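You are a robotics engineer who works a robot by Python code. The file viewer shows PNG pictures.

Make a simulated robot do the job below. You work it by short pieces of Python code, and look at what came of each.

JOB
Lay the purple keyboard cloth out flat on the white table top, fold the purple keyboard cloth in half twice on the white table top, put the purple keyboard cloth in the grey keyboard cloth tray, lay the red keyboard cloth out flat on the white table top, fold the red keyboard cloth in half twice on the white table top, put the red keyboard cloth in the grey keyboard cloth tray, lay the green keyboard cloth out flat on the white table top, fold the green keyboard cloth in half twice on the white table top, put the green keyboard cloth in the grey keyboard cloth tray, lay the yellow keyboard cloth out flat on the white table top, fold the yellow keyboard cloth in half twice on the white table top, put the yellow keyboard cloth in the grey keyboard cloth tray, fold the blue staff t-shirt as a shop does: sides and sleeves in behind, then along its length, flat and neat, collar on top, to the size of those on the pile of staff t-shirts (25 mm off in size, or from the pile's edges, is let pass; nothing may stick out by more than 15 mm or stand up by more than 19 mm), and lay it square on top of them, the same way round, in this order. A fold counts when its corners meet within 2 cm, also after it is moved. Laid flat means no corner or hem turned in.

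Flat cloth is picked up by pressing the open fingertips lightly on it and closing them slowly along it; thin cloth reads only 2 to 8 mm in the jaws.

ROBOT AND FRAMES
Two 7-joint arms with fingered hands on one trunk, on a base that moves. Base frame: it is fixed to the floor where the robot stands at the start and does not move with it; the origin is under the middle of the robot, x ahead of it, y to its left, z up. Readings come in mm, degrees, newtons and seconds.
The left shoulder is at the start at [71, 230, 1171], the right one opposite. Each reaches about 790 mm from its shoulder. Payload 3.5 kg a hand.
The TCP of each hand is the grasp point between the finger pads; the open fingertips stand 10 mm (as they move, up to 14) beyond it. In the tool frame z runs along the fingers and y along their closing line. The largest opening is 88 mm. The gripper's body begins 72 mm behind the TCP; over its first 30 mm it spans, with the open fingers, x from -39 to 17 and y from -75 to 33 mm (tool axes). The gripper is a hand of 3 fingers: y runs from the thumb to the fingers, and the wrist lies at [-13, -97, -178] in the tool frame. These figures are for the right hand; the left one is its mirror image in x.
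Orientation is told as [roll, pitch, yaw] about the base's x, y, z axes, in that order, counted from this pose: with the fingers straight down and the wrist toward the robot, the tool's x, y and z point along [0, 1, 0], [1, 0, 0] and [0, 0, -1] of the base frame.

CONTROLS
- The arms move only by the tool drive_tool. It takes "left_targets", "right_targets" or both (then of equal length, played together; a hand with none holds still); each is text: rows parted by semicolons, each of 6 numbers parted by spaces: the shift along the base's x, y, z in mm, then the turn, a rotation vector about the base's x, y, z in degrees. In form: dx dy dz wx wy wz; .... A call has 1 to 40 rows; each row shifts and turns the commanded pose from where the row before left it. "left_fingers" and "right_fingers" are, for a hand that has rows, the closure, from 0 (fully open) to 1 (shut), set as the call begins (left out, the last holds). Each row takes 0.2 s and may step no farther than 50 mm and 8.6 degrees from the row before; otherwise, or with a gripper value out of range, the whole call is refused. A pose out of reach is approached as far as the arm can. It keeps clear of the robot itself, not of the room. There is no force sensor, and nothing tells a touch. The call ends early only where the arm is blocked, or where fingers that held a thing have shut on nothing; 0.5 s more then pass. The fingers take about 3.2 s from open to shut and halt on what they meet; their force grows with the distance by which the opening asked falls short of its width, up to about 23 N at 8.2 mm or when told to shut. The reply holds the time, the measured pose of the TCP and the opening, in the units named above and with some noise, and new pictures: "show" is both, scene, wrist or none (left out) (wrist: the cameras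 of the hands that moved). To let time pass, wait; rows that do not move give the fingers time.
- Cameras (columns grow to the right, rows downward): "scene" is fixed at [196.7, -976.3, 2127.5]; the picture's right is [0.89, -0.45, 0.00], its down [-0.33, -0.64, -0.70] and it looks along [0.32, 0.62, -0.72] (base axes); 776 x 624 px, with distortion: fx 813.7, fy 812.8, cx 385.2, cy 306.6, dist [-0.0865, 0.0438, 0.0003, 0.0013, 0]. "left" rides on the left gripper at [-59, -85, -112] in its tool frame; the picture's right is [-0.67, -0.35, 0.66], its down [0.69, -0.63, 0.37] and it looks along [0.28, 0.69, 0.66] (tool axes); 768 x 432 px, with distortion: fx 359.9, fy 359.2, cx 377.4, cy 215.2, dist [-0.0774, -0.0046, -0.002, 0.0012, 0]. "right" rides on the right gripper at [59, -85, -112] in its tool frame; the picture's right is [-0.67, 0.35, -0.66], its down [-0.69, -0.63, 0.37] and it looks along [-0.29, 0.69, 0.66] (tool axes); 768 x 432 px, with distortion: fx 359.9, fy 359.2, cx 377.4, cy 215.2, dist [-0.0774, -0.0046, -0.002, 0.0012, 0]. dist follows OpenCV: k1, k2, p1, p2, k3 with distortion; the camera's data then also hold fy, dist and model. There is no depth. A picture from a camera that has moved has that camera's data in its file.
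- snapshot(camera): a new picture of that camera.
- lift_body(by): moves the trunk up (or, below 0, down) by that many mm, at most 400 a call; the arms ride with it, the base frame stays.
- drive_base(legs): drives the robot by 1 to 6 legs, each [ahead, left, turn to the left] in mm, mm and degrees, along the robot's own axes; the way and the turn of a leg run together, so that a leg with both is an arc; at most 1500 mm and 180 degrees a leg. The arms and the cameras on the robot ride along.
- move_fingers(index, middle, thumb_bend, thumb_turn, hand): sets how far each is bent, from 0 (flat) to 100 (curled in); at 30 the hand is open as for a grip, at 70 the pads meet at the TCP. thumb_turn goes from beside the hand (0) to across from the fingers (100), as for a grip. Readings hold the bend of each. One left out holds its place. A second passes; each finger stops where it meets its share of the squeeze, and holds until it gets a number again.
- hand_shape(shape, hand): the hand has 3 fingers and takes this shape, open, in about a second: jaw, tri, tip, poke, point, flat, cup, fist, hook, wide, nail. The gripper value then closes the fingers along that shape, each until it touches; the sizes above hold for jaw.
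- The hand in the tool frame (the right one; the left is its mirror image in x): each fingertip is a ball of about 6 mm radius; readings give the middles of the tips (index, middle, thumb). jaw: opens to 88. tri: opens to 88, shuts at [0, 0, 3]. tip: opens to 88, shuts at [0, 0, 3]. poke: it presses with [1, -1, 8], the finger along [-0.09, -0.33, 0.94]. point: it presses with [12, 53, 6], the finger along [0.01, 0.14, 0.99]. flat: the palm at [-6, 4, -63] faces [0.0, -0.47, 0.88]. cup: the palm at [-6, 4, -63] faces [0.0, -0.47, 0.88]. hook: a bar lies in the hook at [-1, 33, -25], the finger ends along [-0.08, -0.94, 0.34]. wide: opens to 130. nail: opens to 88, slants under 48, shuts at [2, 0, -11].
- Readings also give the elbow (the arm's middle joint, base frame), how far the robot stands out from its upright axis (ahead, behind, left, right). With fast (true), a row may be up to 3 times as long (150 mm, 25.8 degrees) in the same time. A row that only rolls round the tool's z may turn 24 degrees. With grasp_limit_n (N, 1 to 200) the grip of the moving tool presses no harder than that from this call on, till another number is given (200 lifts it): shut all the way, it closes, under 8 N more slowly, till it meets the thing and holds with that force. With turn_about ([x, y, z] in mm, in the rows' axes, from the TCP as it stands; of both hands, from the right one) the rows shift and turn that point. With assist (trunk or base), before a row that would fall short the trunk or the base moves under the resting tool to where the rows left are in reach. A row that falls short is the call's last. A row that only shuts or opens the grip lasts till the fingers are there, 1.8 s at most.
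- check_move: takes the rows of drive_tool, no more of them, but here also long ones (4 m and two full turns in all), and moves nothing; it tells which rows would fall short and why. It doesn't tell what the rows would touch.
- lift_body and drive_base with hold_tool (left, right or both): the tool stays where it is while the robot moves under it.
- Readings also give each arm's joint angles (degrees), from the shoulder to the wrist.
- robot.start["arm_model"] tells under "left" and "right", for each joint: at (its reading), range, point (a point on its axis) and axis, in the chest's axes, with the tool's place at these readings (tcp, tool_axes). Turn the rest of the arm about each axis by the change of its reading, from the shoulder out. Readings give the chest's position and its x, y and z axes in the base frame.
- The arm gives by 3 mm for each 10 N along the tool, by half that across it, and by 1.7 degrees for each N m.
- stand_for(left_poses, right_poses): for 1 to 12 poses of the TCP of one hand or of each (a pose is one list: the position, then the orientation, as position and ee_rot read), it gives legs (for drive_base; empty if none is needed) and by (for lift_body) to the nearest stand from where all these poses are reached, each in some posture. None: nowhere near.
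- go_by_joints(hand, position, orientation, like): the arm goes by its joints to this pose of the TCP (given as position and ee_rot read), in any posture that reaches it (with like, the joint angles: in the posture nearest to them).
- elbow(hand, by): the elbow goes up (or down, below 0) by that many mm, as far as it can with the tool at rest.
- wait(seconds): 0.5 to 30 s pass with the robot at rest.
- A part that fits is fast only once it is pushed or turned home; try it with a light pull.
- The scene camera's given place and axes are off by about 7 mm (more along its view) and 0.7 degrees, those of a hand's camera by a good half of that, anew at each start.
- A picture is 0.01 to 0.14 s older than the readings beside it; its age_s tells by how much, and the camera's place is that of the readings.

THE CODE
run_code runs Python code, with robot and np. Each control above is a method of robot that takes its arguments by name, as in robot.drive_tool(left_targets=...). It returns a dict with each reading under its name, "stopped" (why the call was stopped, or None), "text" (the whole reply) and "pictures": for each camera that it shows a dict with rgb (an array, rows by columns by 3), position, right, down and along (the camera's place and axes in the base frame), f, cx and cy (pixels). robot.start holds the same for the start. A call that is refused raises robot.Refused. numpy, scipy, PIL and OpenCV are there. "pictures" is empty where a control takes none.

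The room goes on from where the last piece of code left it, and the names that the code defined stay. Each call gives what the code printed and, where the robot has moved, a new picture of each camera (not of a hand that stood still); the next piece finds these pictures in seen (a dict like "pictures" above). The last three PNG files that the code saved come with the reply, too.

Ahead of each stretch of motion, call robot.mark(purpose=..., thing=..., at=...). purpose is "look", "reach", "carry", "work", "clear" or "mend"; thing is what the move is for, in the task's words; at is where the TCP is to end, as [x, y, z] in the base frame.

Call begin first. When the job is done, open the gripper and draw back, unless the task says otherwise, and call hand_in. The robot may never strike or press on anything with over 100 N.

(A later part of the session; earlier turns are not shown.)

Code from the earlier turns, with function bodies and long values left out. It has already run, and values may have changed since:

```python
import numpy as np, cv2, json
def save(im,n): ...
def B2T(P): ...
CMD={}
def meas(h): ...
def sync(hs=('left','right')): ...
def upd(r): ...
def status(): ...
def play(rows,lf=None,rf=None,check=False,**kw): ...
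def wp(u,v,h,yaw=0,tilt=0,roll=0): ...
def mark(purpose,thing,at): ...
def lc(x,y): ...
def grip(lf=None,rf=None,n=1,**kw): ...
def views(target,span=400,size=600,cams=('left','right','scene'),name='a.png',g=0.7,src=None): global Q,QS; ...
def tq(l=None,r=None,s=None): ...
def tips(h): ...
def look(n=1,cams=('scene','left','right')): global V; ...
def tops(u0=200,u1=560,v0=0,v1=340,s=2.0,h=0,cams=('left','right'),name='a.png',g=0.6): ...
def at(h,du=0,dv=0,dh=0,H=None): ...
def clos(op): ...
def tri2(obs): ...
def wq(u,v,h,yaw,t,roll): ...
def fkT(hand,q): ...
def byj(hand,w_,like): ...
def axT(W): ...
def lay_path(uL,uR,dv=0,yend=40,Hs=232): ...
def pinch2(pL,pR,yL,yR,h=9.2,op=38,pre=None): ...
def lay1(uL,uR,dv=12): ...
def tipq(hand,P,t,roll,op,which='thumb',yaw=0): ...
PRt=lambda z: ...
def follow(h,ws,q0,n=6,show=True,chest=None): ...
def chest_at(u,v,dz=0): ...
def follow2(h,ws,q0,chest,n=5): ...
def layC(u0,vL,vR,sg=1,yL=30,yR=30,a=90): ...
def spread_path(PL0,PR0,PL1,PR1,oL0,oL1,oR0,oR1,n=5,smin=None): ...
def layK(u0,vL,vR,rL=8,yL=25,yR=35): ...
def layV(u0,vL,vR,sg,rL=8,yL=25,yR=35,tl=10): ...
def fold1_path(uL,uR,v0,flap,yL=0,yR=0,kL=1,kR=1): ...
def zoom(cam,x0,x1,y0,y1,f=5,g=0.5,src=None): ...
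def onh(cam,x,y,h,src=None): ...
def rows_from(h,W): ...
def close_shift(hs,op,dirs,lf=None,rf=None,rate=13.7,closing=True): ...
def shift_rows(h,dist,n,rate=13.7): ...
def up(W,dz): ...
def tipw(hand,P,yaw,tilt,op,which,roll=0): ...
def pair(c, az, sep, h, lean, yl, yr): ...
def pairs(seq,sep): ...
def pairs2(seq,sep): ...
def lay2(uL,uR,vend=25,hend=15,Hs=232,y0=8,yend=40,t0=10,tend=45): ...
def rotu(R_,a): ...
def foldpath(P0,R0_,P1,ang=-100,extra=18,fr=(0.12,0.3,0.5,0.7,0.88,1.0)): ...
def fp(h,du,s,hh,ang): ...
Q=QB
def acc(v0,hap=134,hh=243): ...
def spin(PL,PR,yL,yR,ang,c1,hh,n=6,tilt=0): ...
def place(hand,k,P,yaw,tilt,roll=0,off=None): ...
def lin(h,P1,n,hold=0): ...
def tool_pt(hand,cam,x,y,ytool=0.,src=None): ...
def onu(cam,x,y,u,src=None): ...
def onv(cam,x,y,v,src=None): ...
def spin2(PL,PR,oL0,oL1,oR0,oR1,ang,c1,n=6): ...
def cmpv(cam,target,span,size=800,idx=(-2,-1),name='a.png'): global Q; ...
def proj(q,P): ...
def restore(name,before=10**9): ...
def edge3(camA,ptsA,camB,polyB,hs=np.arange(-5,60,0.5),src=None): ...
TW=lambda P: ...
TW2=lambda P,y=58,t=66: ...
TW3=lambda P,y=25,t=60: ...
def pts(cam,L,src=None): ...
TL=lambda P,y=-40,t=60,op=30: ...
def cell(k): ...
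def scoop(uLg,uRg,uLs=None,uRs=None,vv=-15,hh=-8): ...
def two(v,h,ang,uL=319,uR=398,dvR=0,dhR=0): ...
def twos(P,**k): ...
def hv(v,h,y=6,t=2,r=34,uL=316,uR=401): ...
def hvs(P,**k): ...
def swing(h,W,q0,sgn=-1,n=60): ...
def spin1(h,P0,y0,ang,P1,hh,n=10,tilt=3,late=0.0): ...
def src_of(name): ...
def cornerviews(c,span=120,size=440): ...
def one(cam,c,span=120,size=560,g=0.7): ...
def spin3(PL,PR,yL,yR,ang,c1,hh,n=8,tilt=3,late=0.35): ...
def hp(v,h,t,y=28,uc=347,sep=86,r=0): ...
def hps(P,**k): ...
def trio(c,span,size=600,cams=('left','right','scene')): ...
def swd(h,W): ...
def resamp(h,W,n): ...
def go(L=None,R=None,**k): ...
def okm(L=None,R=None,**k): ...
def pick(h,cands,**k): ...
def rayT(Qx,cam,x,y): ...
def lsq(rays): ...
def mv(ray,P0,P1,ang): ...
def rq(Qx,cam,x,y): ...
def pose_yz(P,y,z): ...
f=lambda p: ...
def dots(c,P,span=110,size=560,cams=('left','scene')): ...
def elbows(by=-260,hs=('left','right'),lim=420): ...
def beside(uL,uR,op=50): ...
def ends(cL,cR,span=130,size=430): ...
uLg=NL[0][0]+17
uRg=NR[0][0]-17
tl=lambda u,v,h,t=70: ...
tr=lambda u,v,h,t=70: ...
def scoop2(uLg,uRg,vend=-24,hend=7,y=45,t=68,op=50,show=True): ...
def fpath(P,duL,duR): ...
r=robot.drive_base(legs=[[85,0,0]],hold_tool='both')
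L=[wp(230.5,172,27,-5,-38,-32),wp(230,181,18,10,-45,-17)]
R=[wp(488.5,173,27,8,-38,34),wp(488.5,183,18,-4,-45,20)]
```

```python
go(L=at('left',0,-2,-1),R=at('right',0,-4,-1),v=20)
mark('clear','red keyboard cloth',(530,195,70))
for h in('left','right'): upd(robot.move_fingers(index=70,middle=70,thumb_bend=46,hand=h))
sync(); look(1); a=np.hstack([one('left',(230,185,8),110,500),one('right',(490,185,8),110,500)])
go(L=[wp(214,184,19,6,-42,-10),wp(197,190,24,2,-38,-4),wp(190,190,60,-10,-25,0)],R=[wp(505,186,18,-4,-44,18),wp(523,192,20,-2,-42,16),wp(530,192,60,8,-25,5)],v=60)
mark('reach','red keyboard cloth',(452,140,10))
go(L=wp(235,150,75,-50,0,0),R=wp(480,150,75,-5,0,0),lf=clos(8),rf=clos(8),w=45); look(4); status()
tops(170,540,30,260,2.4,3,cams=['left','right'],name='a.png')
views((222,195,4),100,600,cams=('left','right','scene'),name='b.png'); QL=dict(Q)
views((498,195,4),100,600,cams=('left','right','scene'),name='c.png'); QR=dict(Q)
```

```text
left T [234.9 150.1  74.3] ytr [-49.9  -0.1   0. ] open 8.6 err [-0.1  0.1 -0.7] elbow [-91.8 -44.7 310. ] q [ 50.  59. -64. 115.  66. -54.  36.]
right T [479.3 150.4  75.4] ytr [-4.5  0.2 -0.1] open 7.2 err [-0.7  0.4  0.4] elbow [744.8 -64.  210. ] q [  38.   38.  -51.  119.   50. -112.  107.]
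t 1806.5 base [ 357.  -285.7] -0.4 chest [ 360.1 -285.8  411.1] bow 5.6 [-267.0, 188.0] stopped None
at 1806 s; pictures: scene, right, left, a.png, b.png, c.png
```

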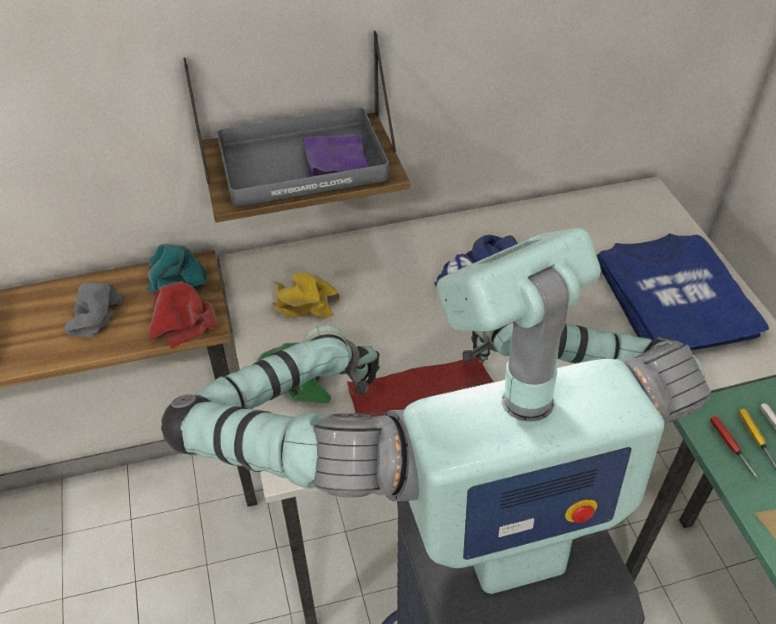

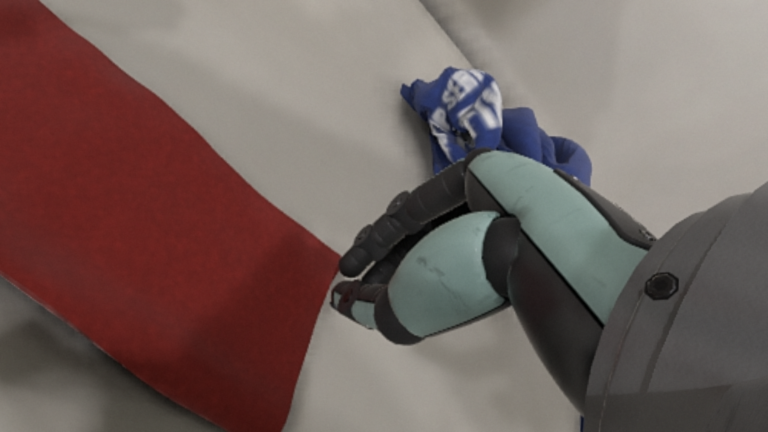

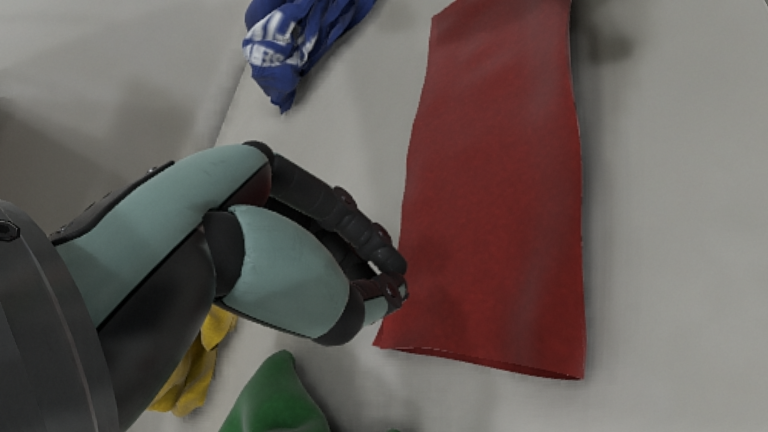

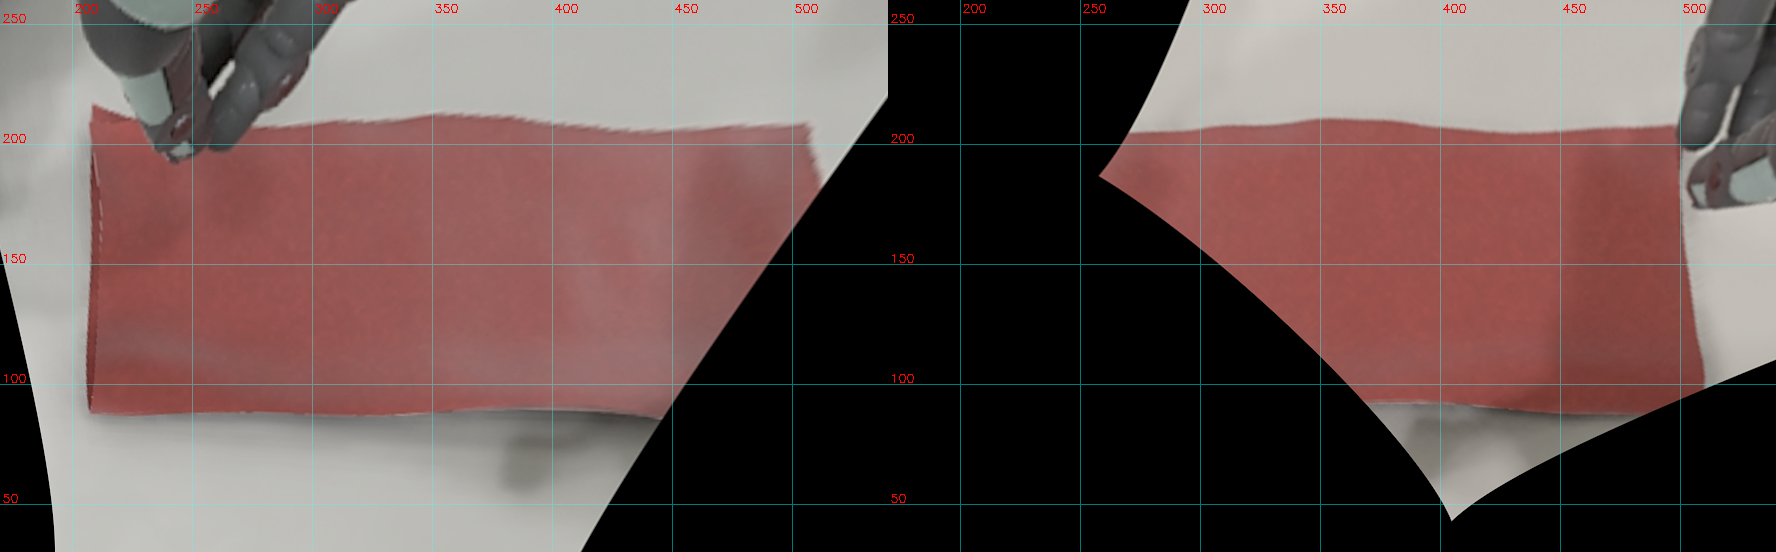

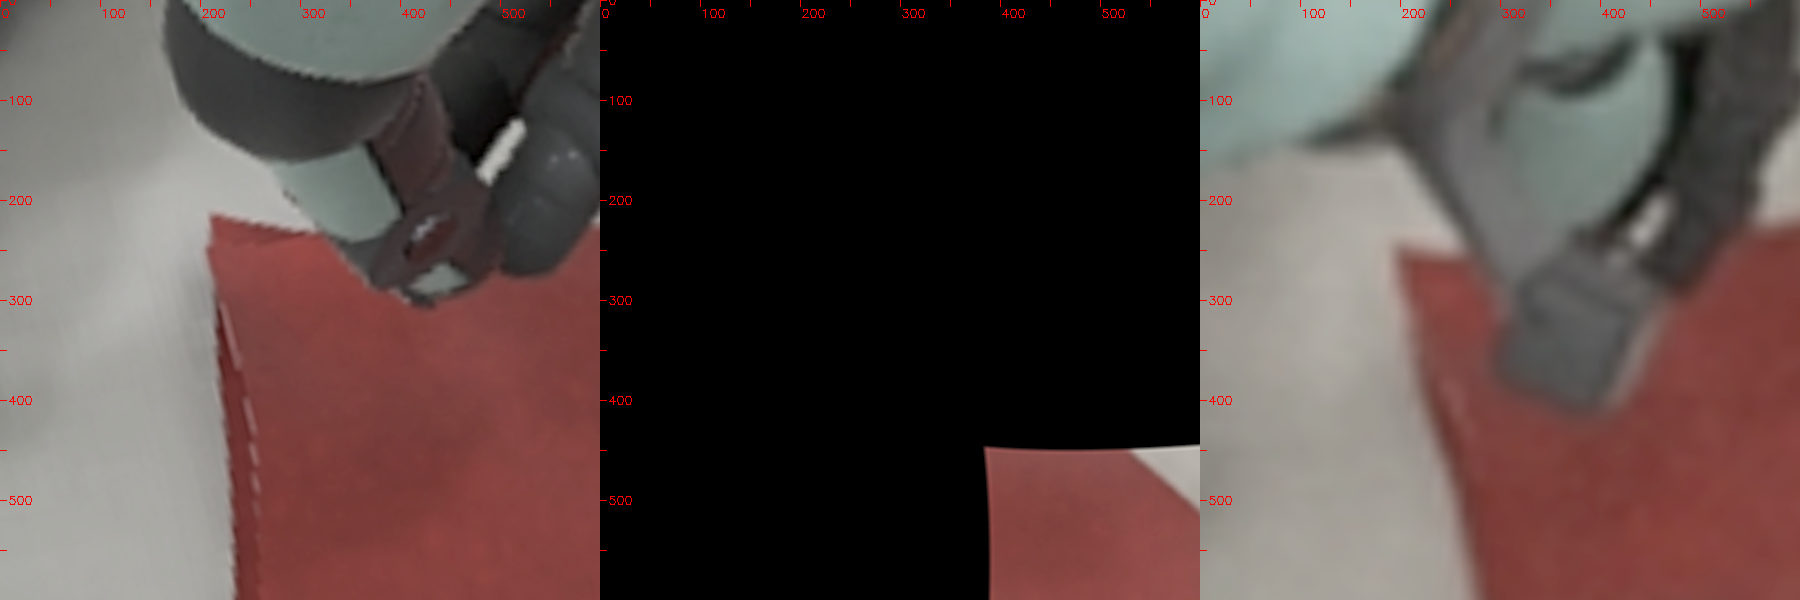

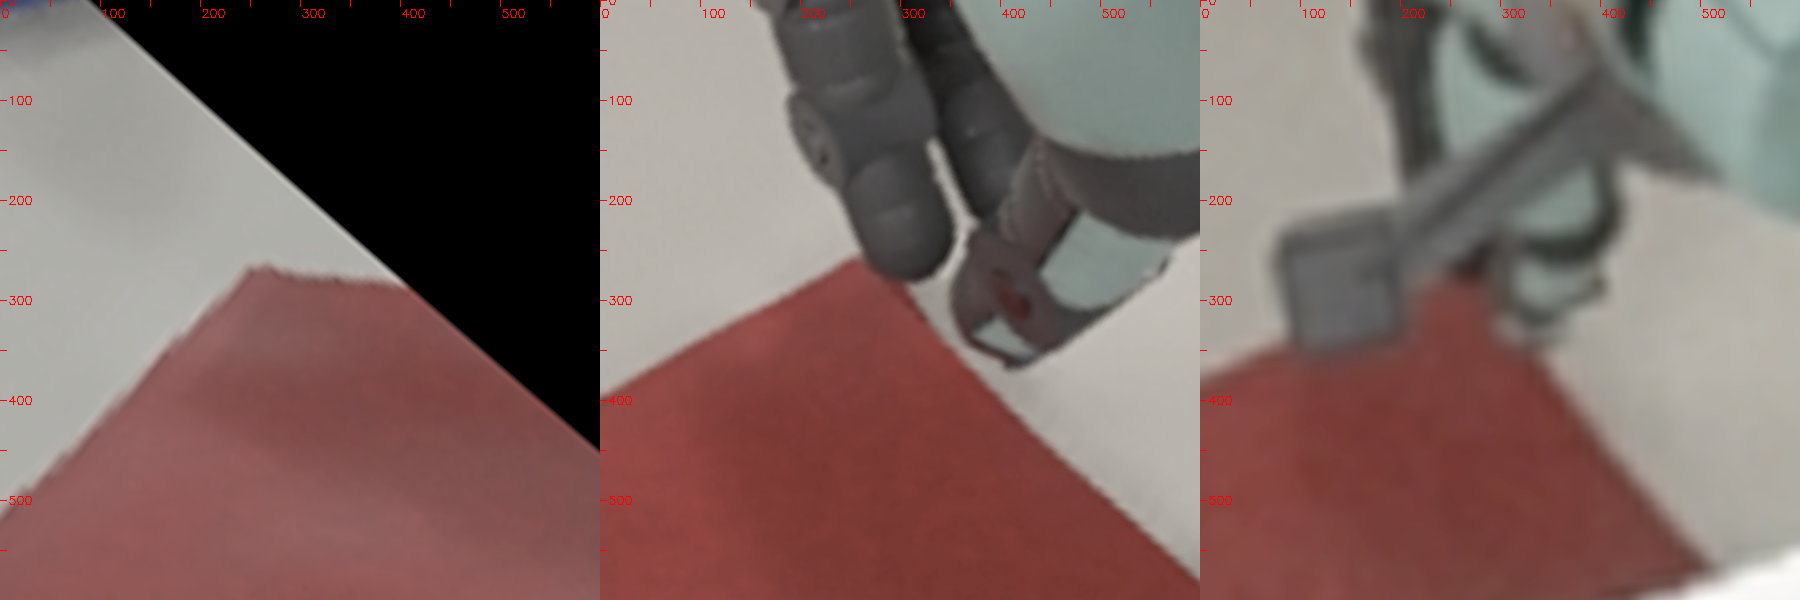

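```python
r=robot.drive_base(legs=[[-88,-2,0]],hold_tool='both'); upd(r); sync()
L,R=spin3((257,150),(455,149),-68,-30,90.3,(360,106),10.2,late=0.3)
mark('work','red keyboard cloth',R[-1])
ok=go(L=[up(L[0],20)]+L,R=[up(R[0],20)]+R,check=True)
if ok:
    go(L=[up(L[0],25),up(L[0],8),L[0]],R=[up(R[0],25),up(R[0],8),R[0]],v=110,hold=1); print(tips('left')[:,2],tips('right')[:,2])
    go(L=L[1:],R=R[1:],v=110,w=32)
    mark('reach','red keyboard cloth',(400,-24,8))
    go(L=[up(L[-1],12),wp(325,0,48,-5,22,0),wp(262,-22,34,-38,52,0),wp(256,-24,4,-40,60,0)],R=[up(R[-1],12),wp(430,110,55,52,22,0),wp(462,-16,36,42,52,0),wp(464,-24,4,40,60,0)],lf=clos(50),rf=clos(50),v=170,w=42)
    look(3); status()
    views((360,-30,-5),200,850,cams=('left','right'),name='a.png')
    tops(230,490,-30,290,2.4,3,cams=['scene'],name='c.png')
```

```text
17 rows: every row is in reach
[9.4 8.9 9.4] [9.8 8.7 9.9]
left T [256.  -24.9   4.3] ytr [-40.   60.3  -0. ] open 49.5 err [-0.  -0.9  0.3] elbow [ -81.5 -216.2  214. ] q [ 28.  50. -91.  98. -84. -72. 165.]
right T [463.8 -23.9   4.4] ytr [40.3 60.4 -0.1] open 48.4 err [-0.2  0.1  0.4] elbow [ 748.3 -379.   147. ] q [ -7.  32. -38.  97.   2.  36.  -3.]
t 1817.5 base [ 362.7 -375.5] -0.3 chest [ 361.4 -374.1  410.9] bow 5.5 [-267.0, 188.0] stopped None
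at 1817 s; pictures: scene, right, left, a.png, c.png
```

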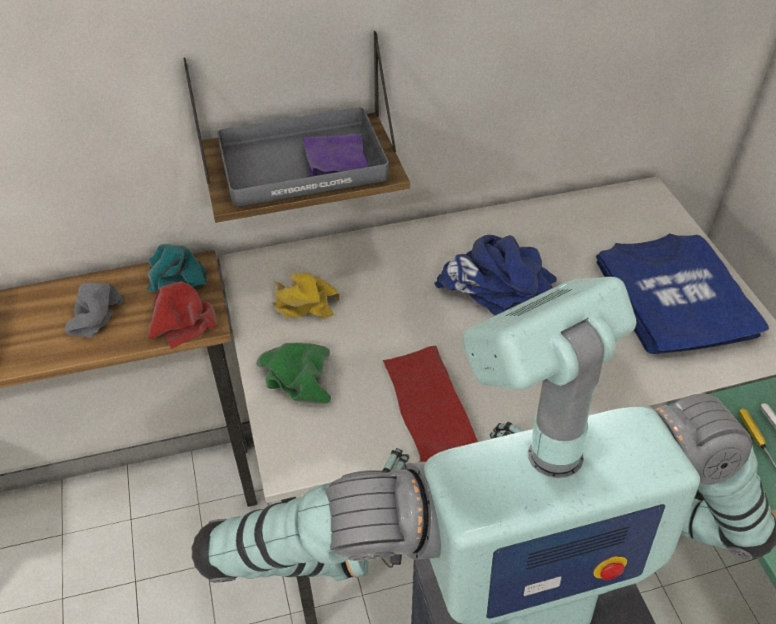

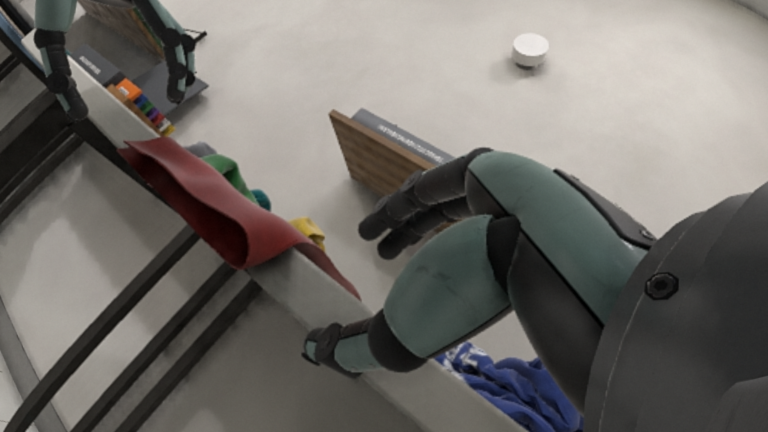

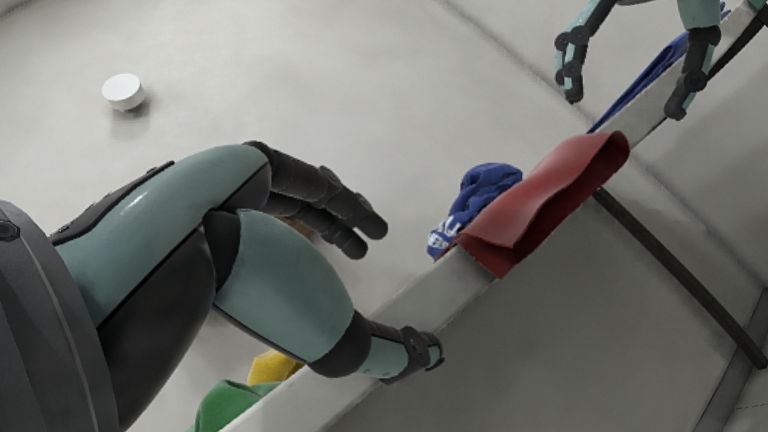

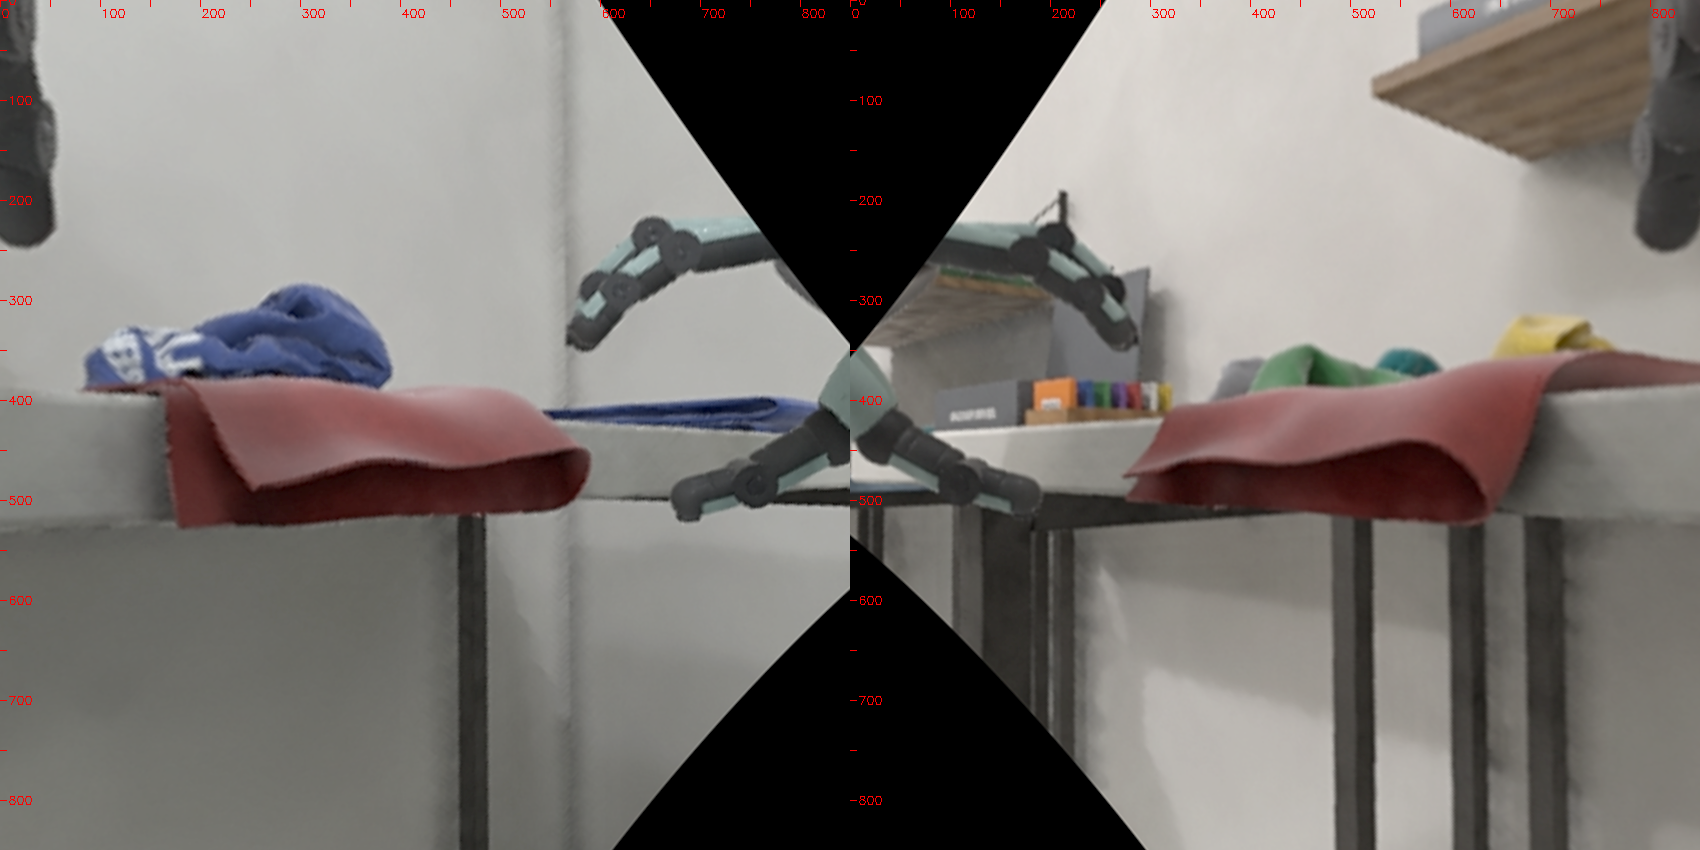

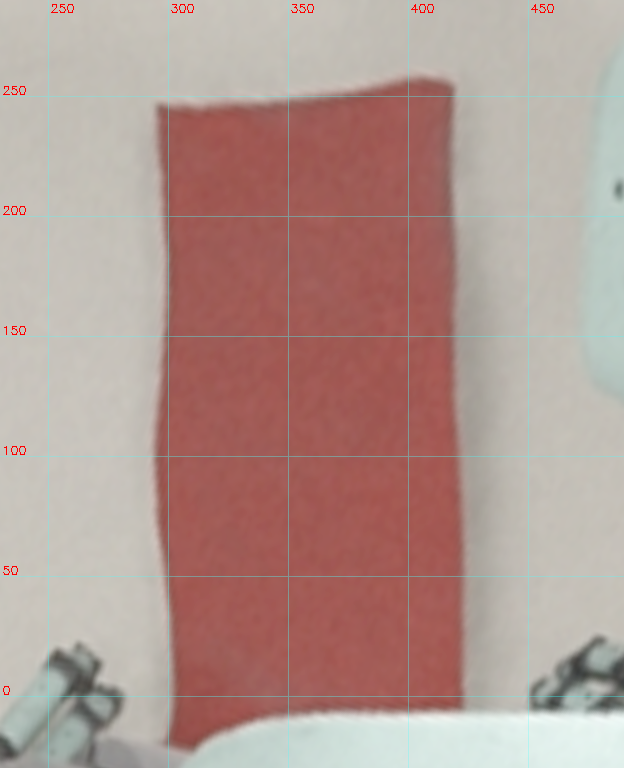

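```python
cb=tq(l=(177,528),r=(275,497)); ct=tq(l=(251,490),r=(273,477)); cr=tq(l=(590,465),r=(640,495)); print(cb,ct,cr)
def scoop3(uLg,uRg,vend=-24,hend=8,y=45,t=68,op=50,vin=-15,close=True):
    tl=lambda u,v,h: tipw('left',(u,v,h),-y,t,op,'thumb'); tr=lambda u,v,h: tipw('right',(u,v,h),y,t,op,'thumb')
    a=tips('left')[2]; b=tips('right')[2]
    L=[tl((a[0]+uLg-20)/2,-24,-38),tl(uLg-18,vin-1,-38.5),tl(uLg+1,vin,-38.5)]; R=[tr((b[0]+uRg+20)/2,-24,-38),tr(uRg+18,vin-1,-38.5),tr(uRg-1,vin,-38.5)]
    L2=[tl(uLg+1,-19,-34),tl(uLg,-24,-27),tl(uLg-1,-24,-19)]; R2=[tr(uRg-1,-19,-34),tr(uRg,-24,-27),tr(uRg+1,-24,-19)]
    go(L=L,R=R,v=70); go(L=L2,R=R2,v=35)
    look(1); i0=np.hstack([one('left',((uLg+uRg)/2,-28,-8),170,640)[140:500],one('right',((uLg+uRg)/2,-28,-8),170,640)[140:500]])
    if close:
        play({'left':lin('left',(uLg,vend,hend),9,3),'right':lin('right',(uRg,vend,hend),9,3)},1.0,1.0)
        look(2); i0=np.vstack([i0,np.hstack([one('left',((uLg+uRg)/2,-28,0),170,640)[140:500],one('right',((uLg+uRg)/2,-28,0),170,640)[140:500]])])
    save(i0,'a.png')
uLg=ct[0][0]+18; uRg=cr[0][0]-19; print(uLg,uRg)
try: upd(robot.elbow(hand='left',by=-60)); sync()
except Exception as e: print(e)
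scoop3(uLg,uRg); status()
tops(230,490,-30,290,2.4,3,cams=['scene'],name='c.png')
```

```text
(array([295.5, -29.3, -25. ]), [0.8, 0.8]) (array([306.3, -37. , -18.5]), [0.4, 0.4]) (array([421.8, -34.8, -16.8]), [2.4, 2.4])
324.30484437188807 402.8114584327934
7 rows: left hand would fall short: row 3 (row 3: joint 7 at its end (1 is at the shoulder); short by 9.0 mm and 3.0 degrees; another posture of the arm reaches the last pose; with assist the robot looks for a place from which the rows are in reach)
Traceback (most recent call last):
  File "code588", line 16, in <module>
    scoop3(uLg,uRg); status()
    ~~~~~~^^^^^^^^^
  File "code588", line 7, in scoop3
    go(L=L,R=R,v=70); go(L=L2,R=R2,v=35)
    ~~^^^^^^^^^^^^^^
  File "code559", line 15, in go
    return go_old(L=L,R=R,**k)
  File "code37", line 11, in go
    if not ok and not force: raise RuntimeError('not in reach')
                             ^^^^^^^^^^^^^^^^^^^^^^^^^^^^^^^^^^
RuntimeError: not in reach
at 1819 s; pictures: scene
```

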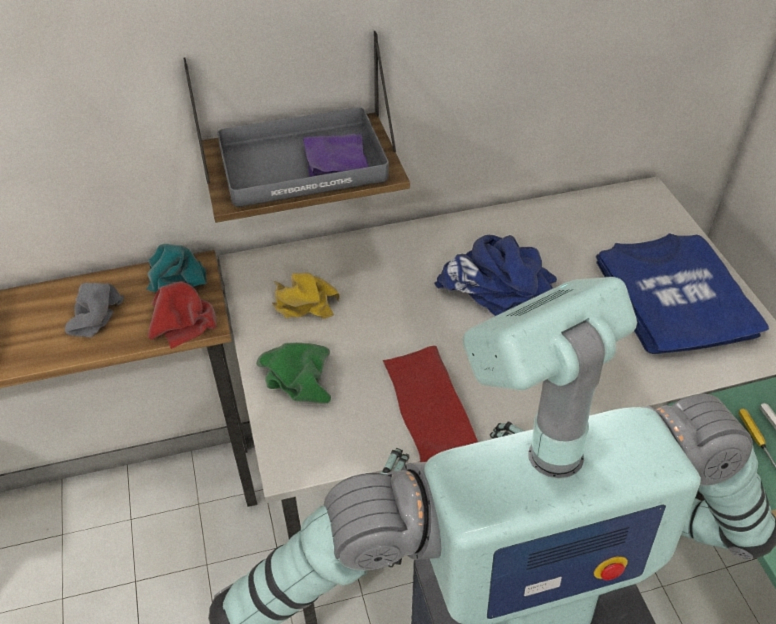

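```python
status()
best=None
for y,t in((45,68),(42,64),(40,61),(36,60),(40,56),(32,56)):
    tl=lambda u,v,h: tipw('left',(u,v,h),-y,t,58,'thumb')
    if okm(L=[tl(280,-24,-38),tl(306,-17,-38.5),tl(323,-16,-38.5),tl(323,-24,-19),wp(322,-24,8,-y,t,0)],v=70): best=(y,t); break
print(best)
if best:
    grip(lf=clos(58),rf=clos(58))
    scoop3(322,402,y=best[0],t=best[1],op=58,vin=-16); status()
    tops(230,490,-30,290,2.4,3,cams=['scene'],name='c.png')
```

```text
left T [256.  -25.2   4.7] ytr [-40.  60.   0.] open 49.5 err [0. 0. 0.] elbow [ -73.5 -308.5  179. ] q [   6.   45.  -61.   98. -116.  -48.  169.]
right T [464.  -24.3   4.8] ytr [40.2 60.3 -0. ] open 48.4 err [0. 0. 0.] elbow [ 748.3 -379.   147. ] q [ -7.  32. -38.  97.   2.  35.  -3.]
t 1818.5 base [ 362.7 -375.5] -0.3 chest [ 361.6 -375.1  411.2] bow 5.4 [-267.0, 188.0] stopped None
(42, 64)
left T [322.3 -24.5   8.3] ytr [-42.   63.9   0. ] open 0.0 err [ 0.3 -0.5  0.3] elbow [ -37.7 -274.5  158. ] q [  14.   38.  -69.   94. -109.  -53.  163.]
right T [402.  -24.7   8.2] ytr [41.5 63.5  0.1] open 0.0 err [ 0.  -0.7  0.2] elbow [ 707.6 -370.1  127. ] q [ -5.  24. -41.  94.  -1.  36.  -6.]
t 1825.2 base [ 362.7 -375.5] -0.3 chest [ 361.5 -374.8  411.1] bow 5.5 [-267.0, 188.0] stopped None
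at 1826 s; pictures: scene, right, left, a.png, c.png
```

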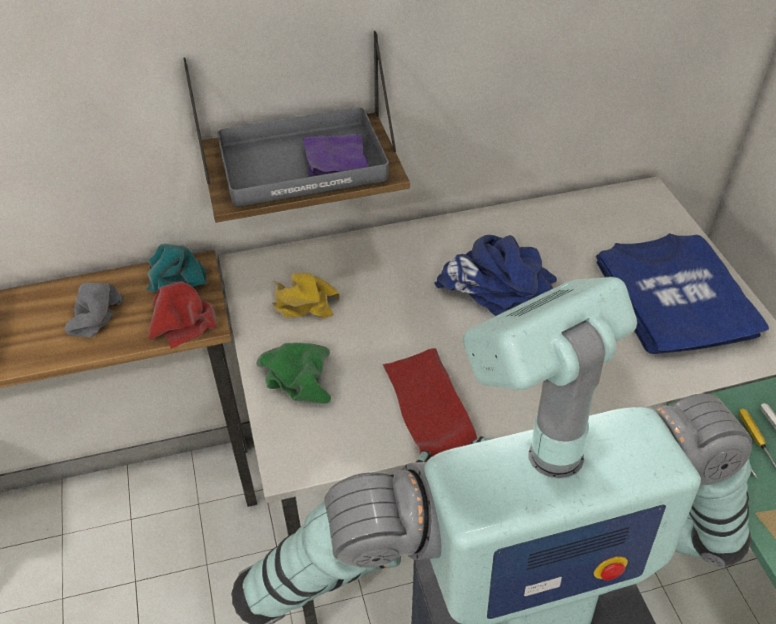

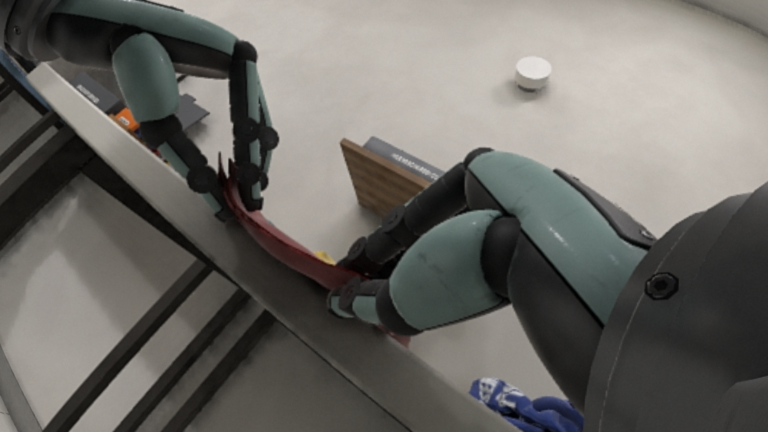

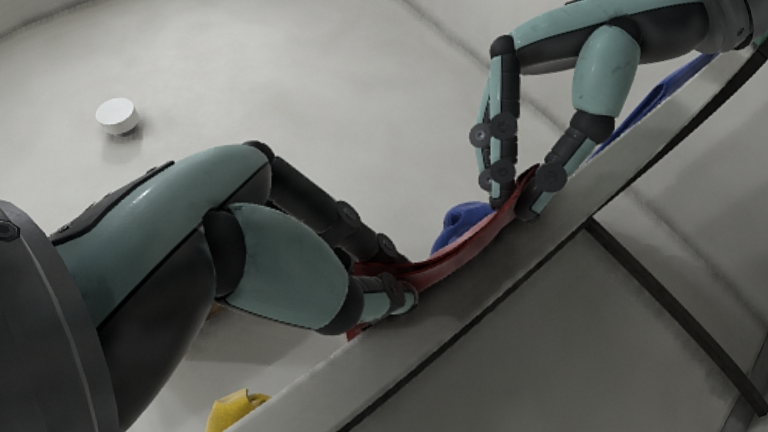

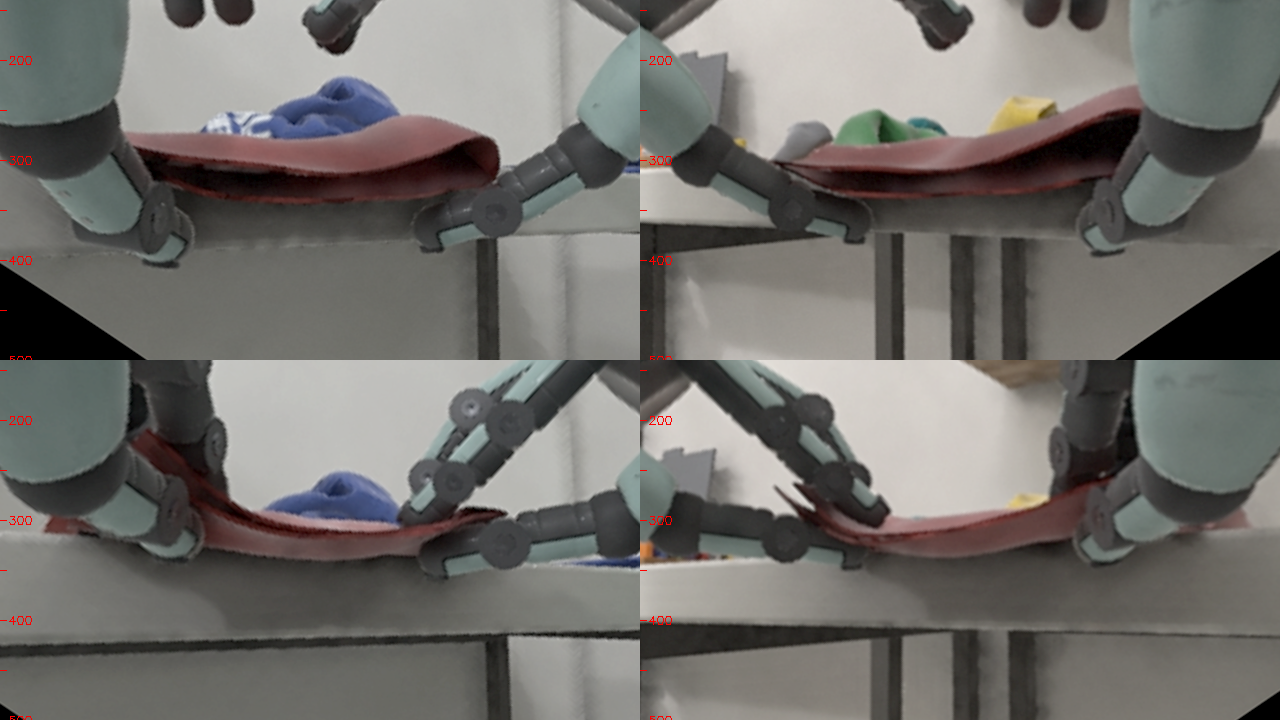

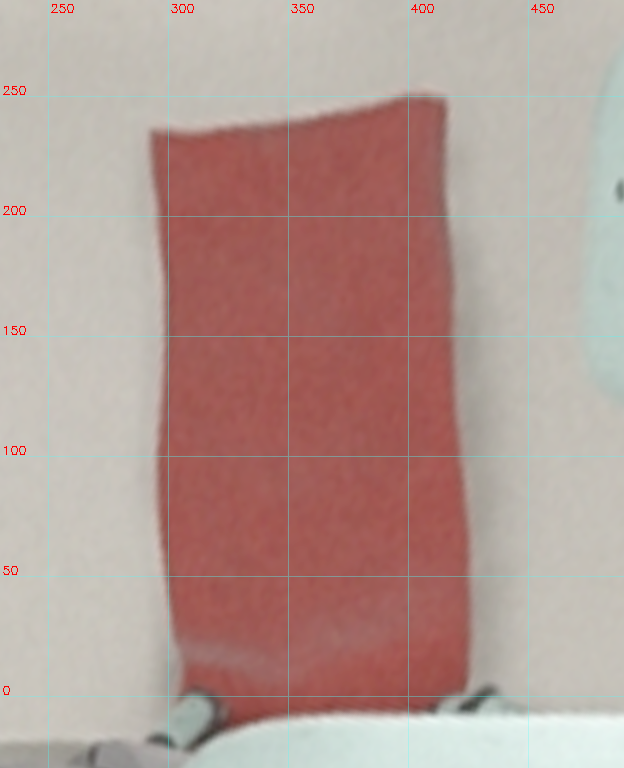

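```python
sync(); mark('work','red keyboard cloth',(394,216,20))
def f2(v,h,y,t,r,du=0,dvR=0,uL=322,uR=402): return wp(uL+du,v,h,y,t,-r),wp(uR+du,v+dvR,h,-y,t,r)
def f2s(P,**k):
    W=[f2(*p,**k) for p in P]; return [a for a,b in W],[b for a,b in W]
L,R=f2s([(-10,42,-36,54,6,0,0),(28,92,-22,32,20,-2,1),(70,128,-6,12,30,-4,2),(96,138,4,0,33,-5,3)])
go(L=L,R=R,v=120,w=36)
r=robot.drive_base(legs=[[85,0,0]],hold_tool='both'); upd(r); sync(); status()
L,R=f2s([(141,110,8,-18,32,-7,4),(186,62,11,-35,31,-8,5),(205,38,12,-43,30,-8,5)])
if go(L=L,R=R,check=True):
    go(L=L,R=R,v=100); look(4); status()
    tops(240,480,60,290,2.4,4,cams=['left','right','scene'],name='a.png')
    views((355,225,20),190,850,cams=('left','right'),name='b.png')
```

```text
left T [316.9  93.9 137.4] ytr [  4.    0.1 -32.9] open 0.0 err [0. 0. 0.] elbow [-60.2 -73.9 236. ] q [ 38.  47. -55. 135.  42. -85. 124.]
right T [398.5  97.  137.6] ytr [-4.   0.3 33.4] open 0.0 err [0. 0. 0.] elbow [ 656.3 -187.8  117. ] q [ 13.  13. -28. 132.  41. -99.  86.]
t 1831.4 base [ 360.9 -288.2] -0.2 chest [ 361.7 -291.1  410.9] bow 5.5 [-267.0, 188.0] stopped None
7 rows: every row is in reach
left T [314.  205.1  38. ] ytr [ 11.9 -43.1 -30.2] open 0.0 err [-0.   0.1  0. ] elbow [ 19.6  -1.  254. ] q [ 53.  33. -54.  77.  95. -78.  97.]
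right T [394.1 210.5  37.3] ytr [-12.3 -43.   29.7] open 0.0 err [ 0.1  0.5 -0.7] elbow [627.3 -39.5 188. ] q [  43.   12.  -23.   72.   77. -104.   95.]
t 1833.8 base [ 360.9 -288.3] -0.2 chest [ 361.8 -289.   411. ] bow 5.6 [-267.0, 188.0] stopped None
at 1834 s; pictures: scene, right, left, a.png, b.png
```

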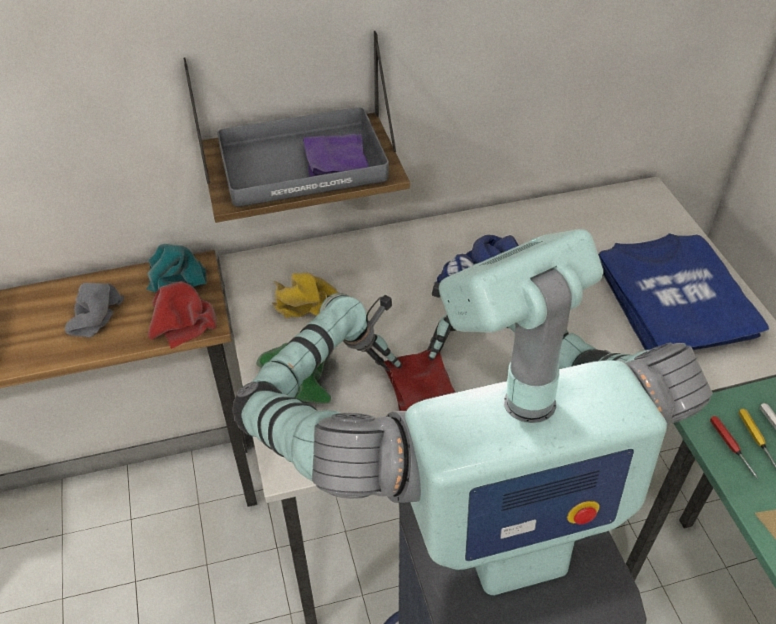

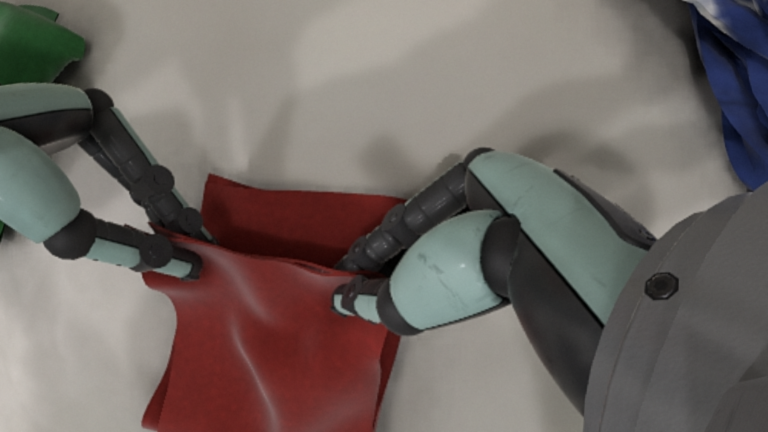

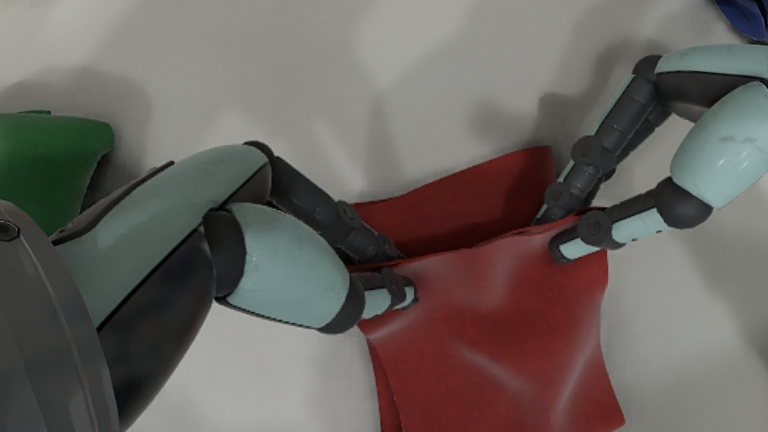

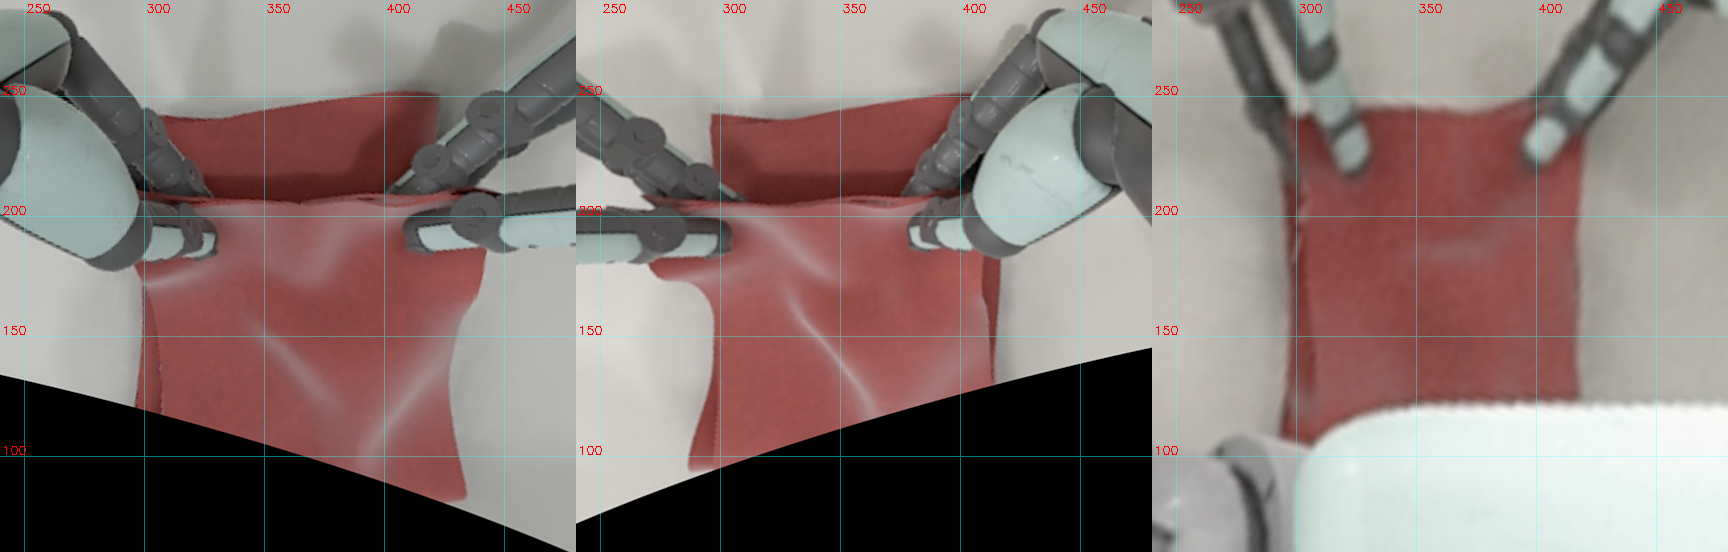

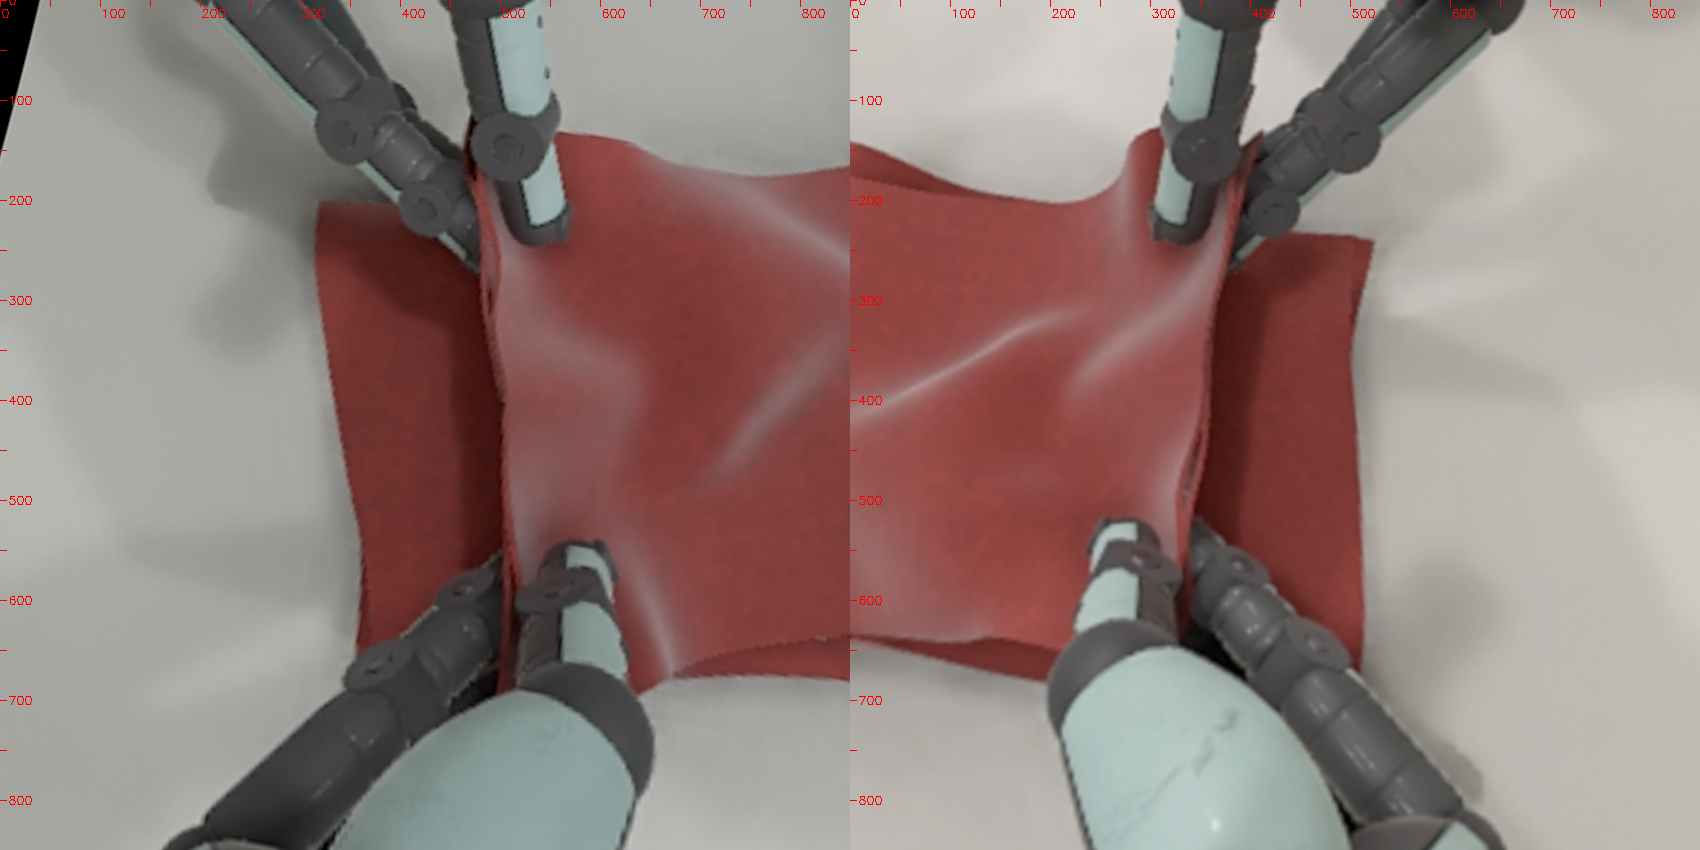

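```python
X=tq(l=(490,285),r=(340,480)); print(X)
a_,b_=B2T(meas('left')[0]),B2T(meas('right')[0]); e_=(b_-a_)/np.linalg.norm(b_-a_); bite=np.linalg.norm(np.cross(X[0]-a_,e_)); print('bite',bite)
print(onh('right',412,132,58,Q),onh('right',402,88,60,Q),tq(l=(319,202),r=(512,700)))
bite=float(np.clip(bite,18,28))
vL=241-bite-3; vR=251-bite-1
go(L=[wp(313.5,vL-4,28,12,-45,-30),wp(313.5,vL,20,12,-46,-30)],R=[wp(393,vR-4,29,-6,-45,30),wp(393,vR,23,-4,-46,30)],v=40,w=25)
look(2); tops(240,480,60,290,2.4,4,cams=['left','right','scene'],name='b.png')
mark('clear','red keyboard cloth',(440,240,70))
for h in('left','right'): upd(robot.move_fingers(index=70,middle=70,thumb_bend=46,hand=h))
sync(); print(tips('left'),tips('right'))
go(L=[wp(297,vL+5,20,12,-45,-28),wp(277,vL+12,23,8,-43,-24),wp(268,vL+12,60,-5,-30,-15)],R=[wp(409,vR+5,23,-4,-45,28),wp(429,vR+12,26,-2,-43,24),wp(438,vR+10,62,8,-30,15)],v=60)
go(L=wp(290,235,70,-45,-8,0),R=wp(420,235,70,45,-8,0),lf=clos(10),rf=clos(10),w=45); look(4); status()
tops(240,480,60,290,3.4,4,cams=['left','right'],name='a.png')
views((305,240,6),100,700,cams=('left','right'),name='c.png')
```

```text
(array([375.7, 211.8,  46.8]), [0.4, 0.4])
bite 9.613153730111344
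[307.6 215.6  58. ] [299.3 212.4  60. ] (array([409.9, 249.4,  24.1]), [0.9, 0.9])
[[318.5 225.9  16.2]
 [306.9 216.6  13.4]
 [315.2 193.8  39.5]] [[386.3 237.   18.5]
 [398.7 230.5  13.9]
 [394.2 206.7  43.5]]
left T [290.3 234.4  70.1] ytr [-44.9  -8.1  -0.1] open 10.8 err [ 0.3 -0.6  0.1] elbow [  9.7   7.1 274. ] q [ 57.  36. -56.  88.  76. -73.  32.]
right T [420.5 234.8  70.3] ytr [45.2 -7.8 -0.3] open 9.9 err [ 0.5 -0.2  0.3] elbow [665.8 -23.3 211. ] q [ 46.  22. -35.  86.  68. -90.  26.]
t 1842.6 base [ 360.9 -288.3] -0.2 chest [ 362.  -288.7  410.9] bow 5.6 [-267.0, 188.0] stopped None
at 1843 s; pictures: scene, right, left, b.png, a.png, c.png
```

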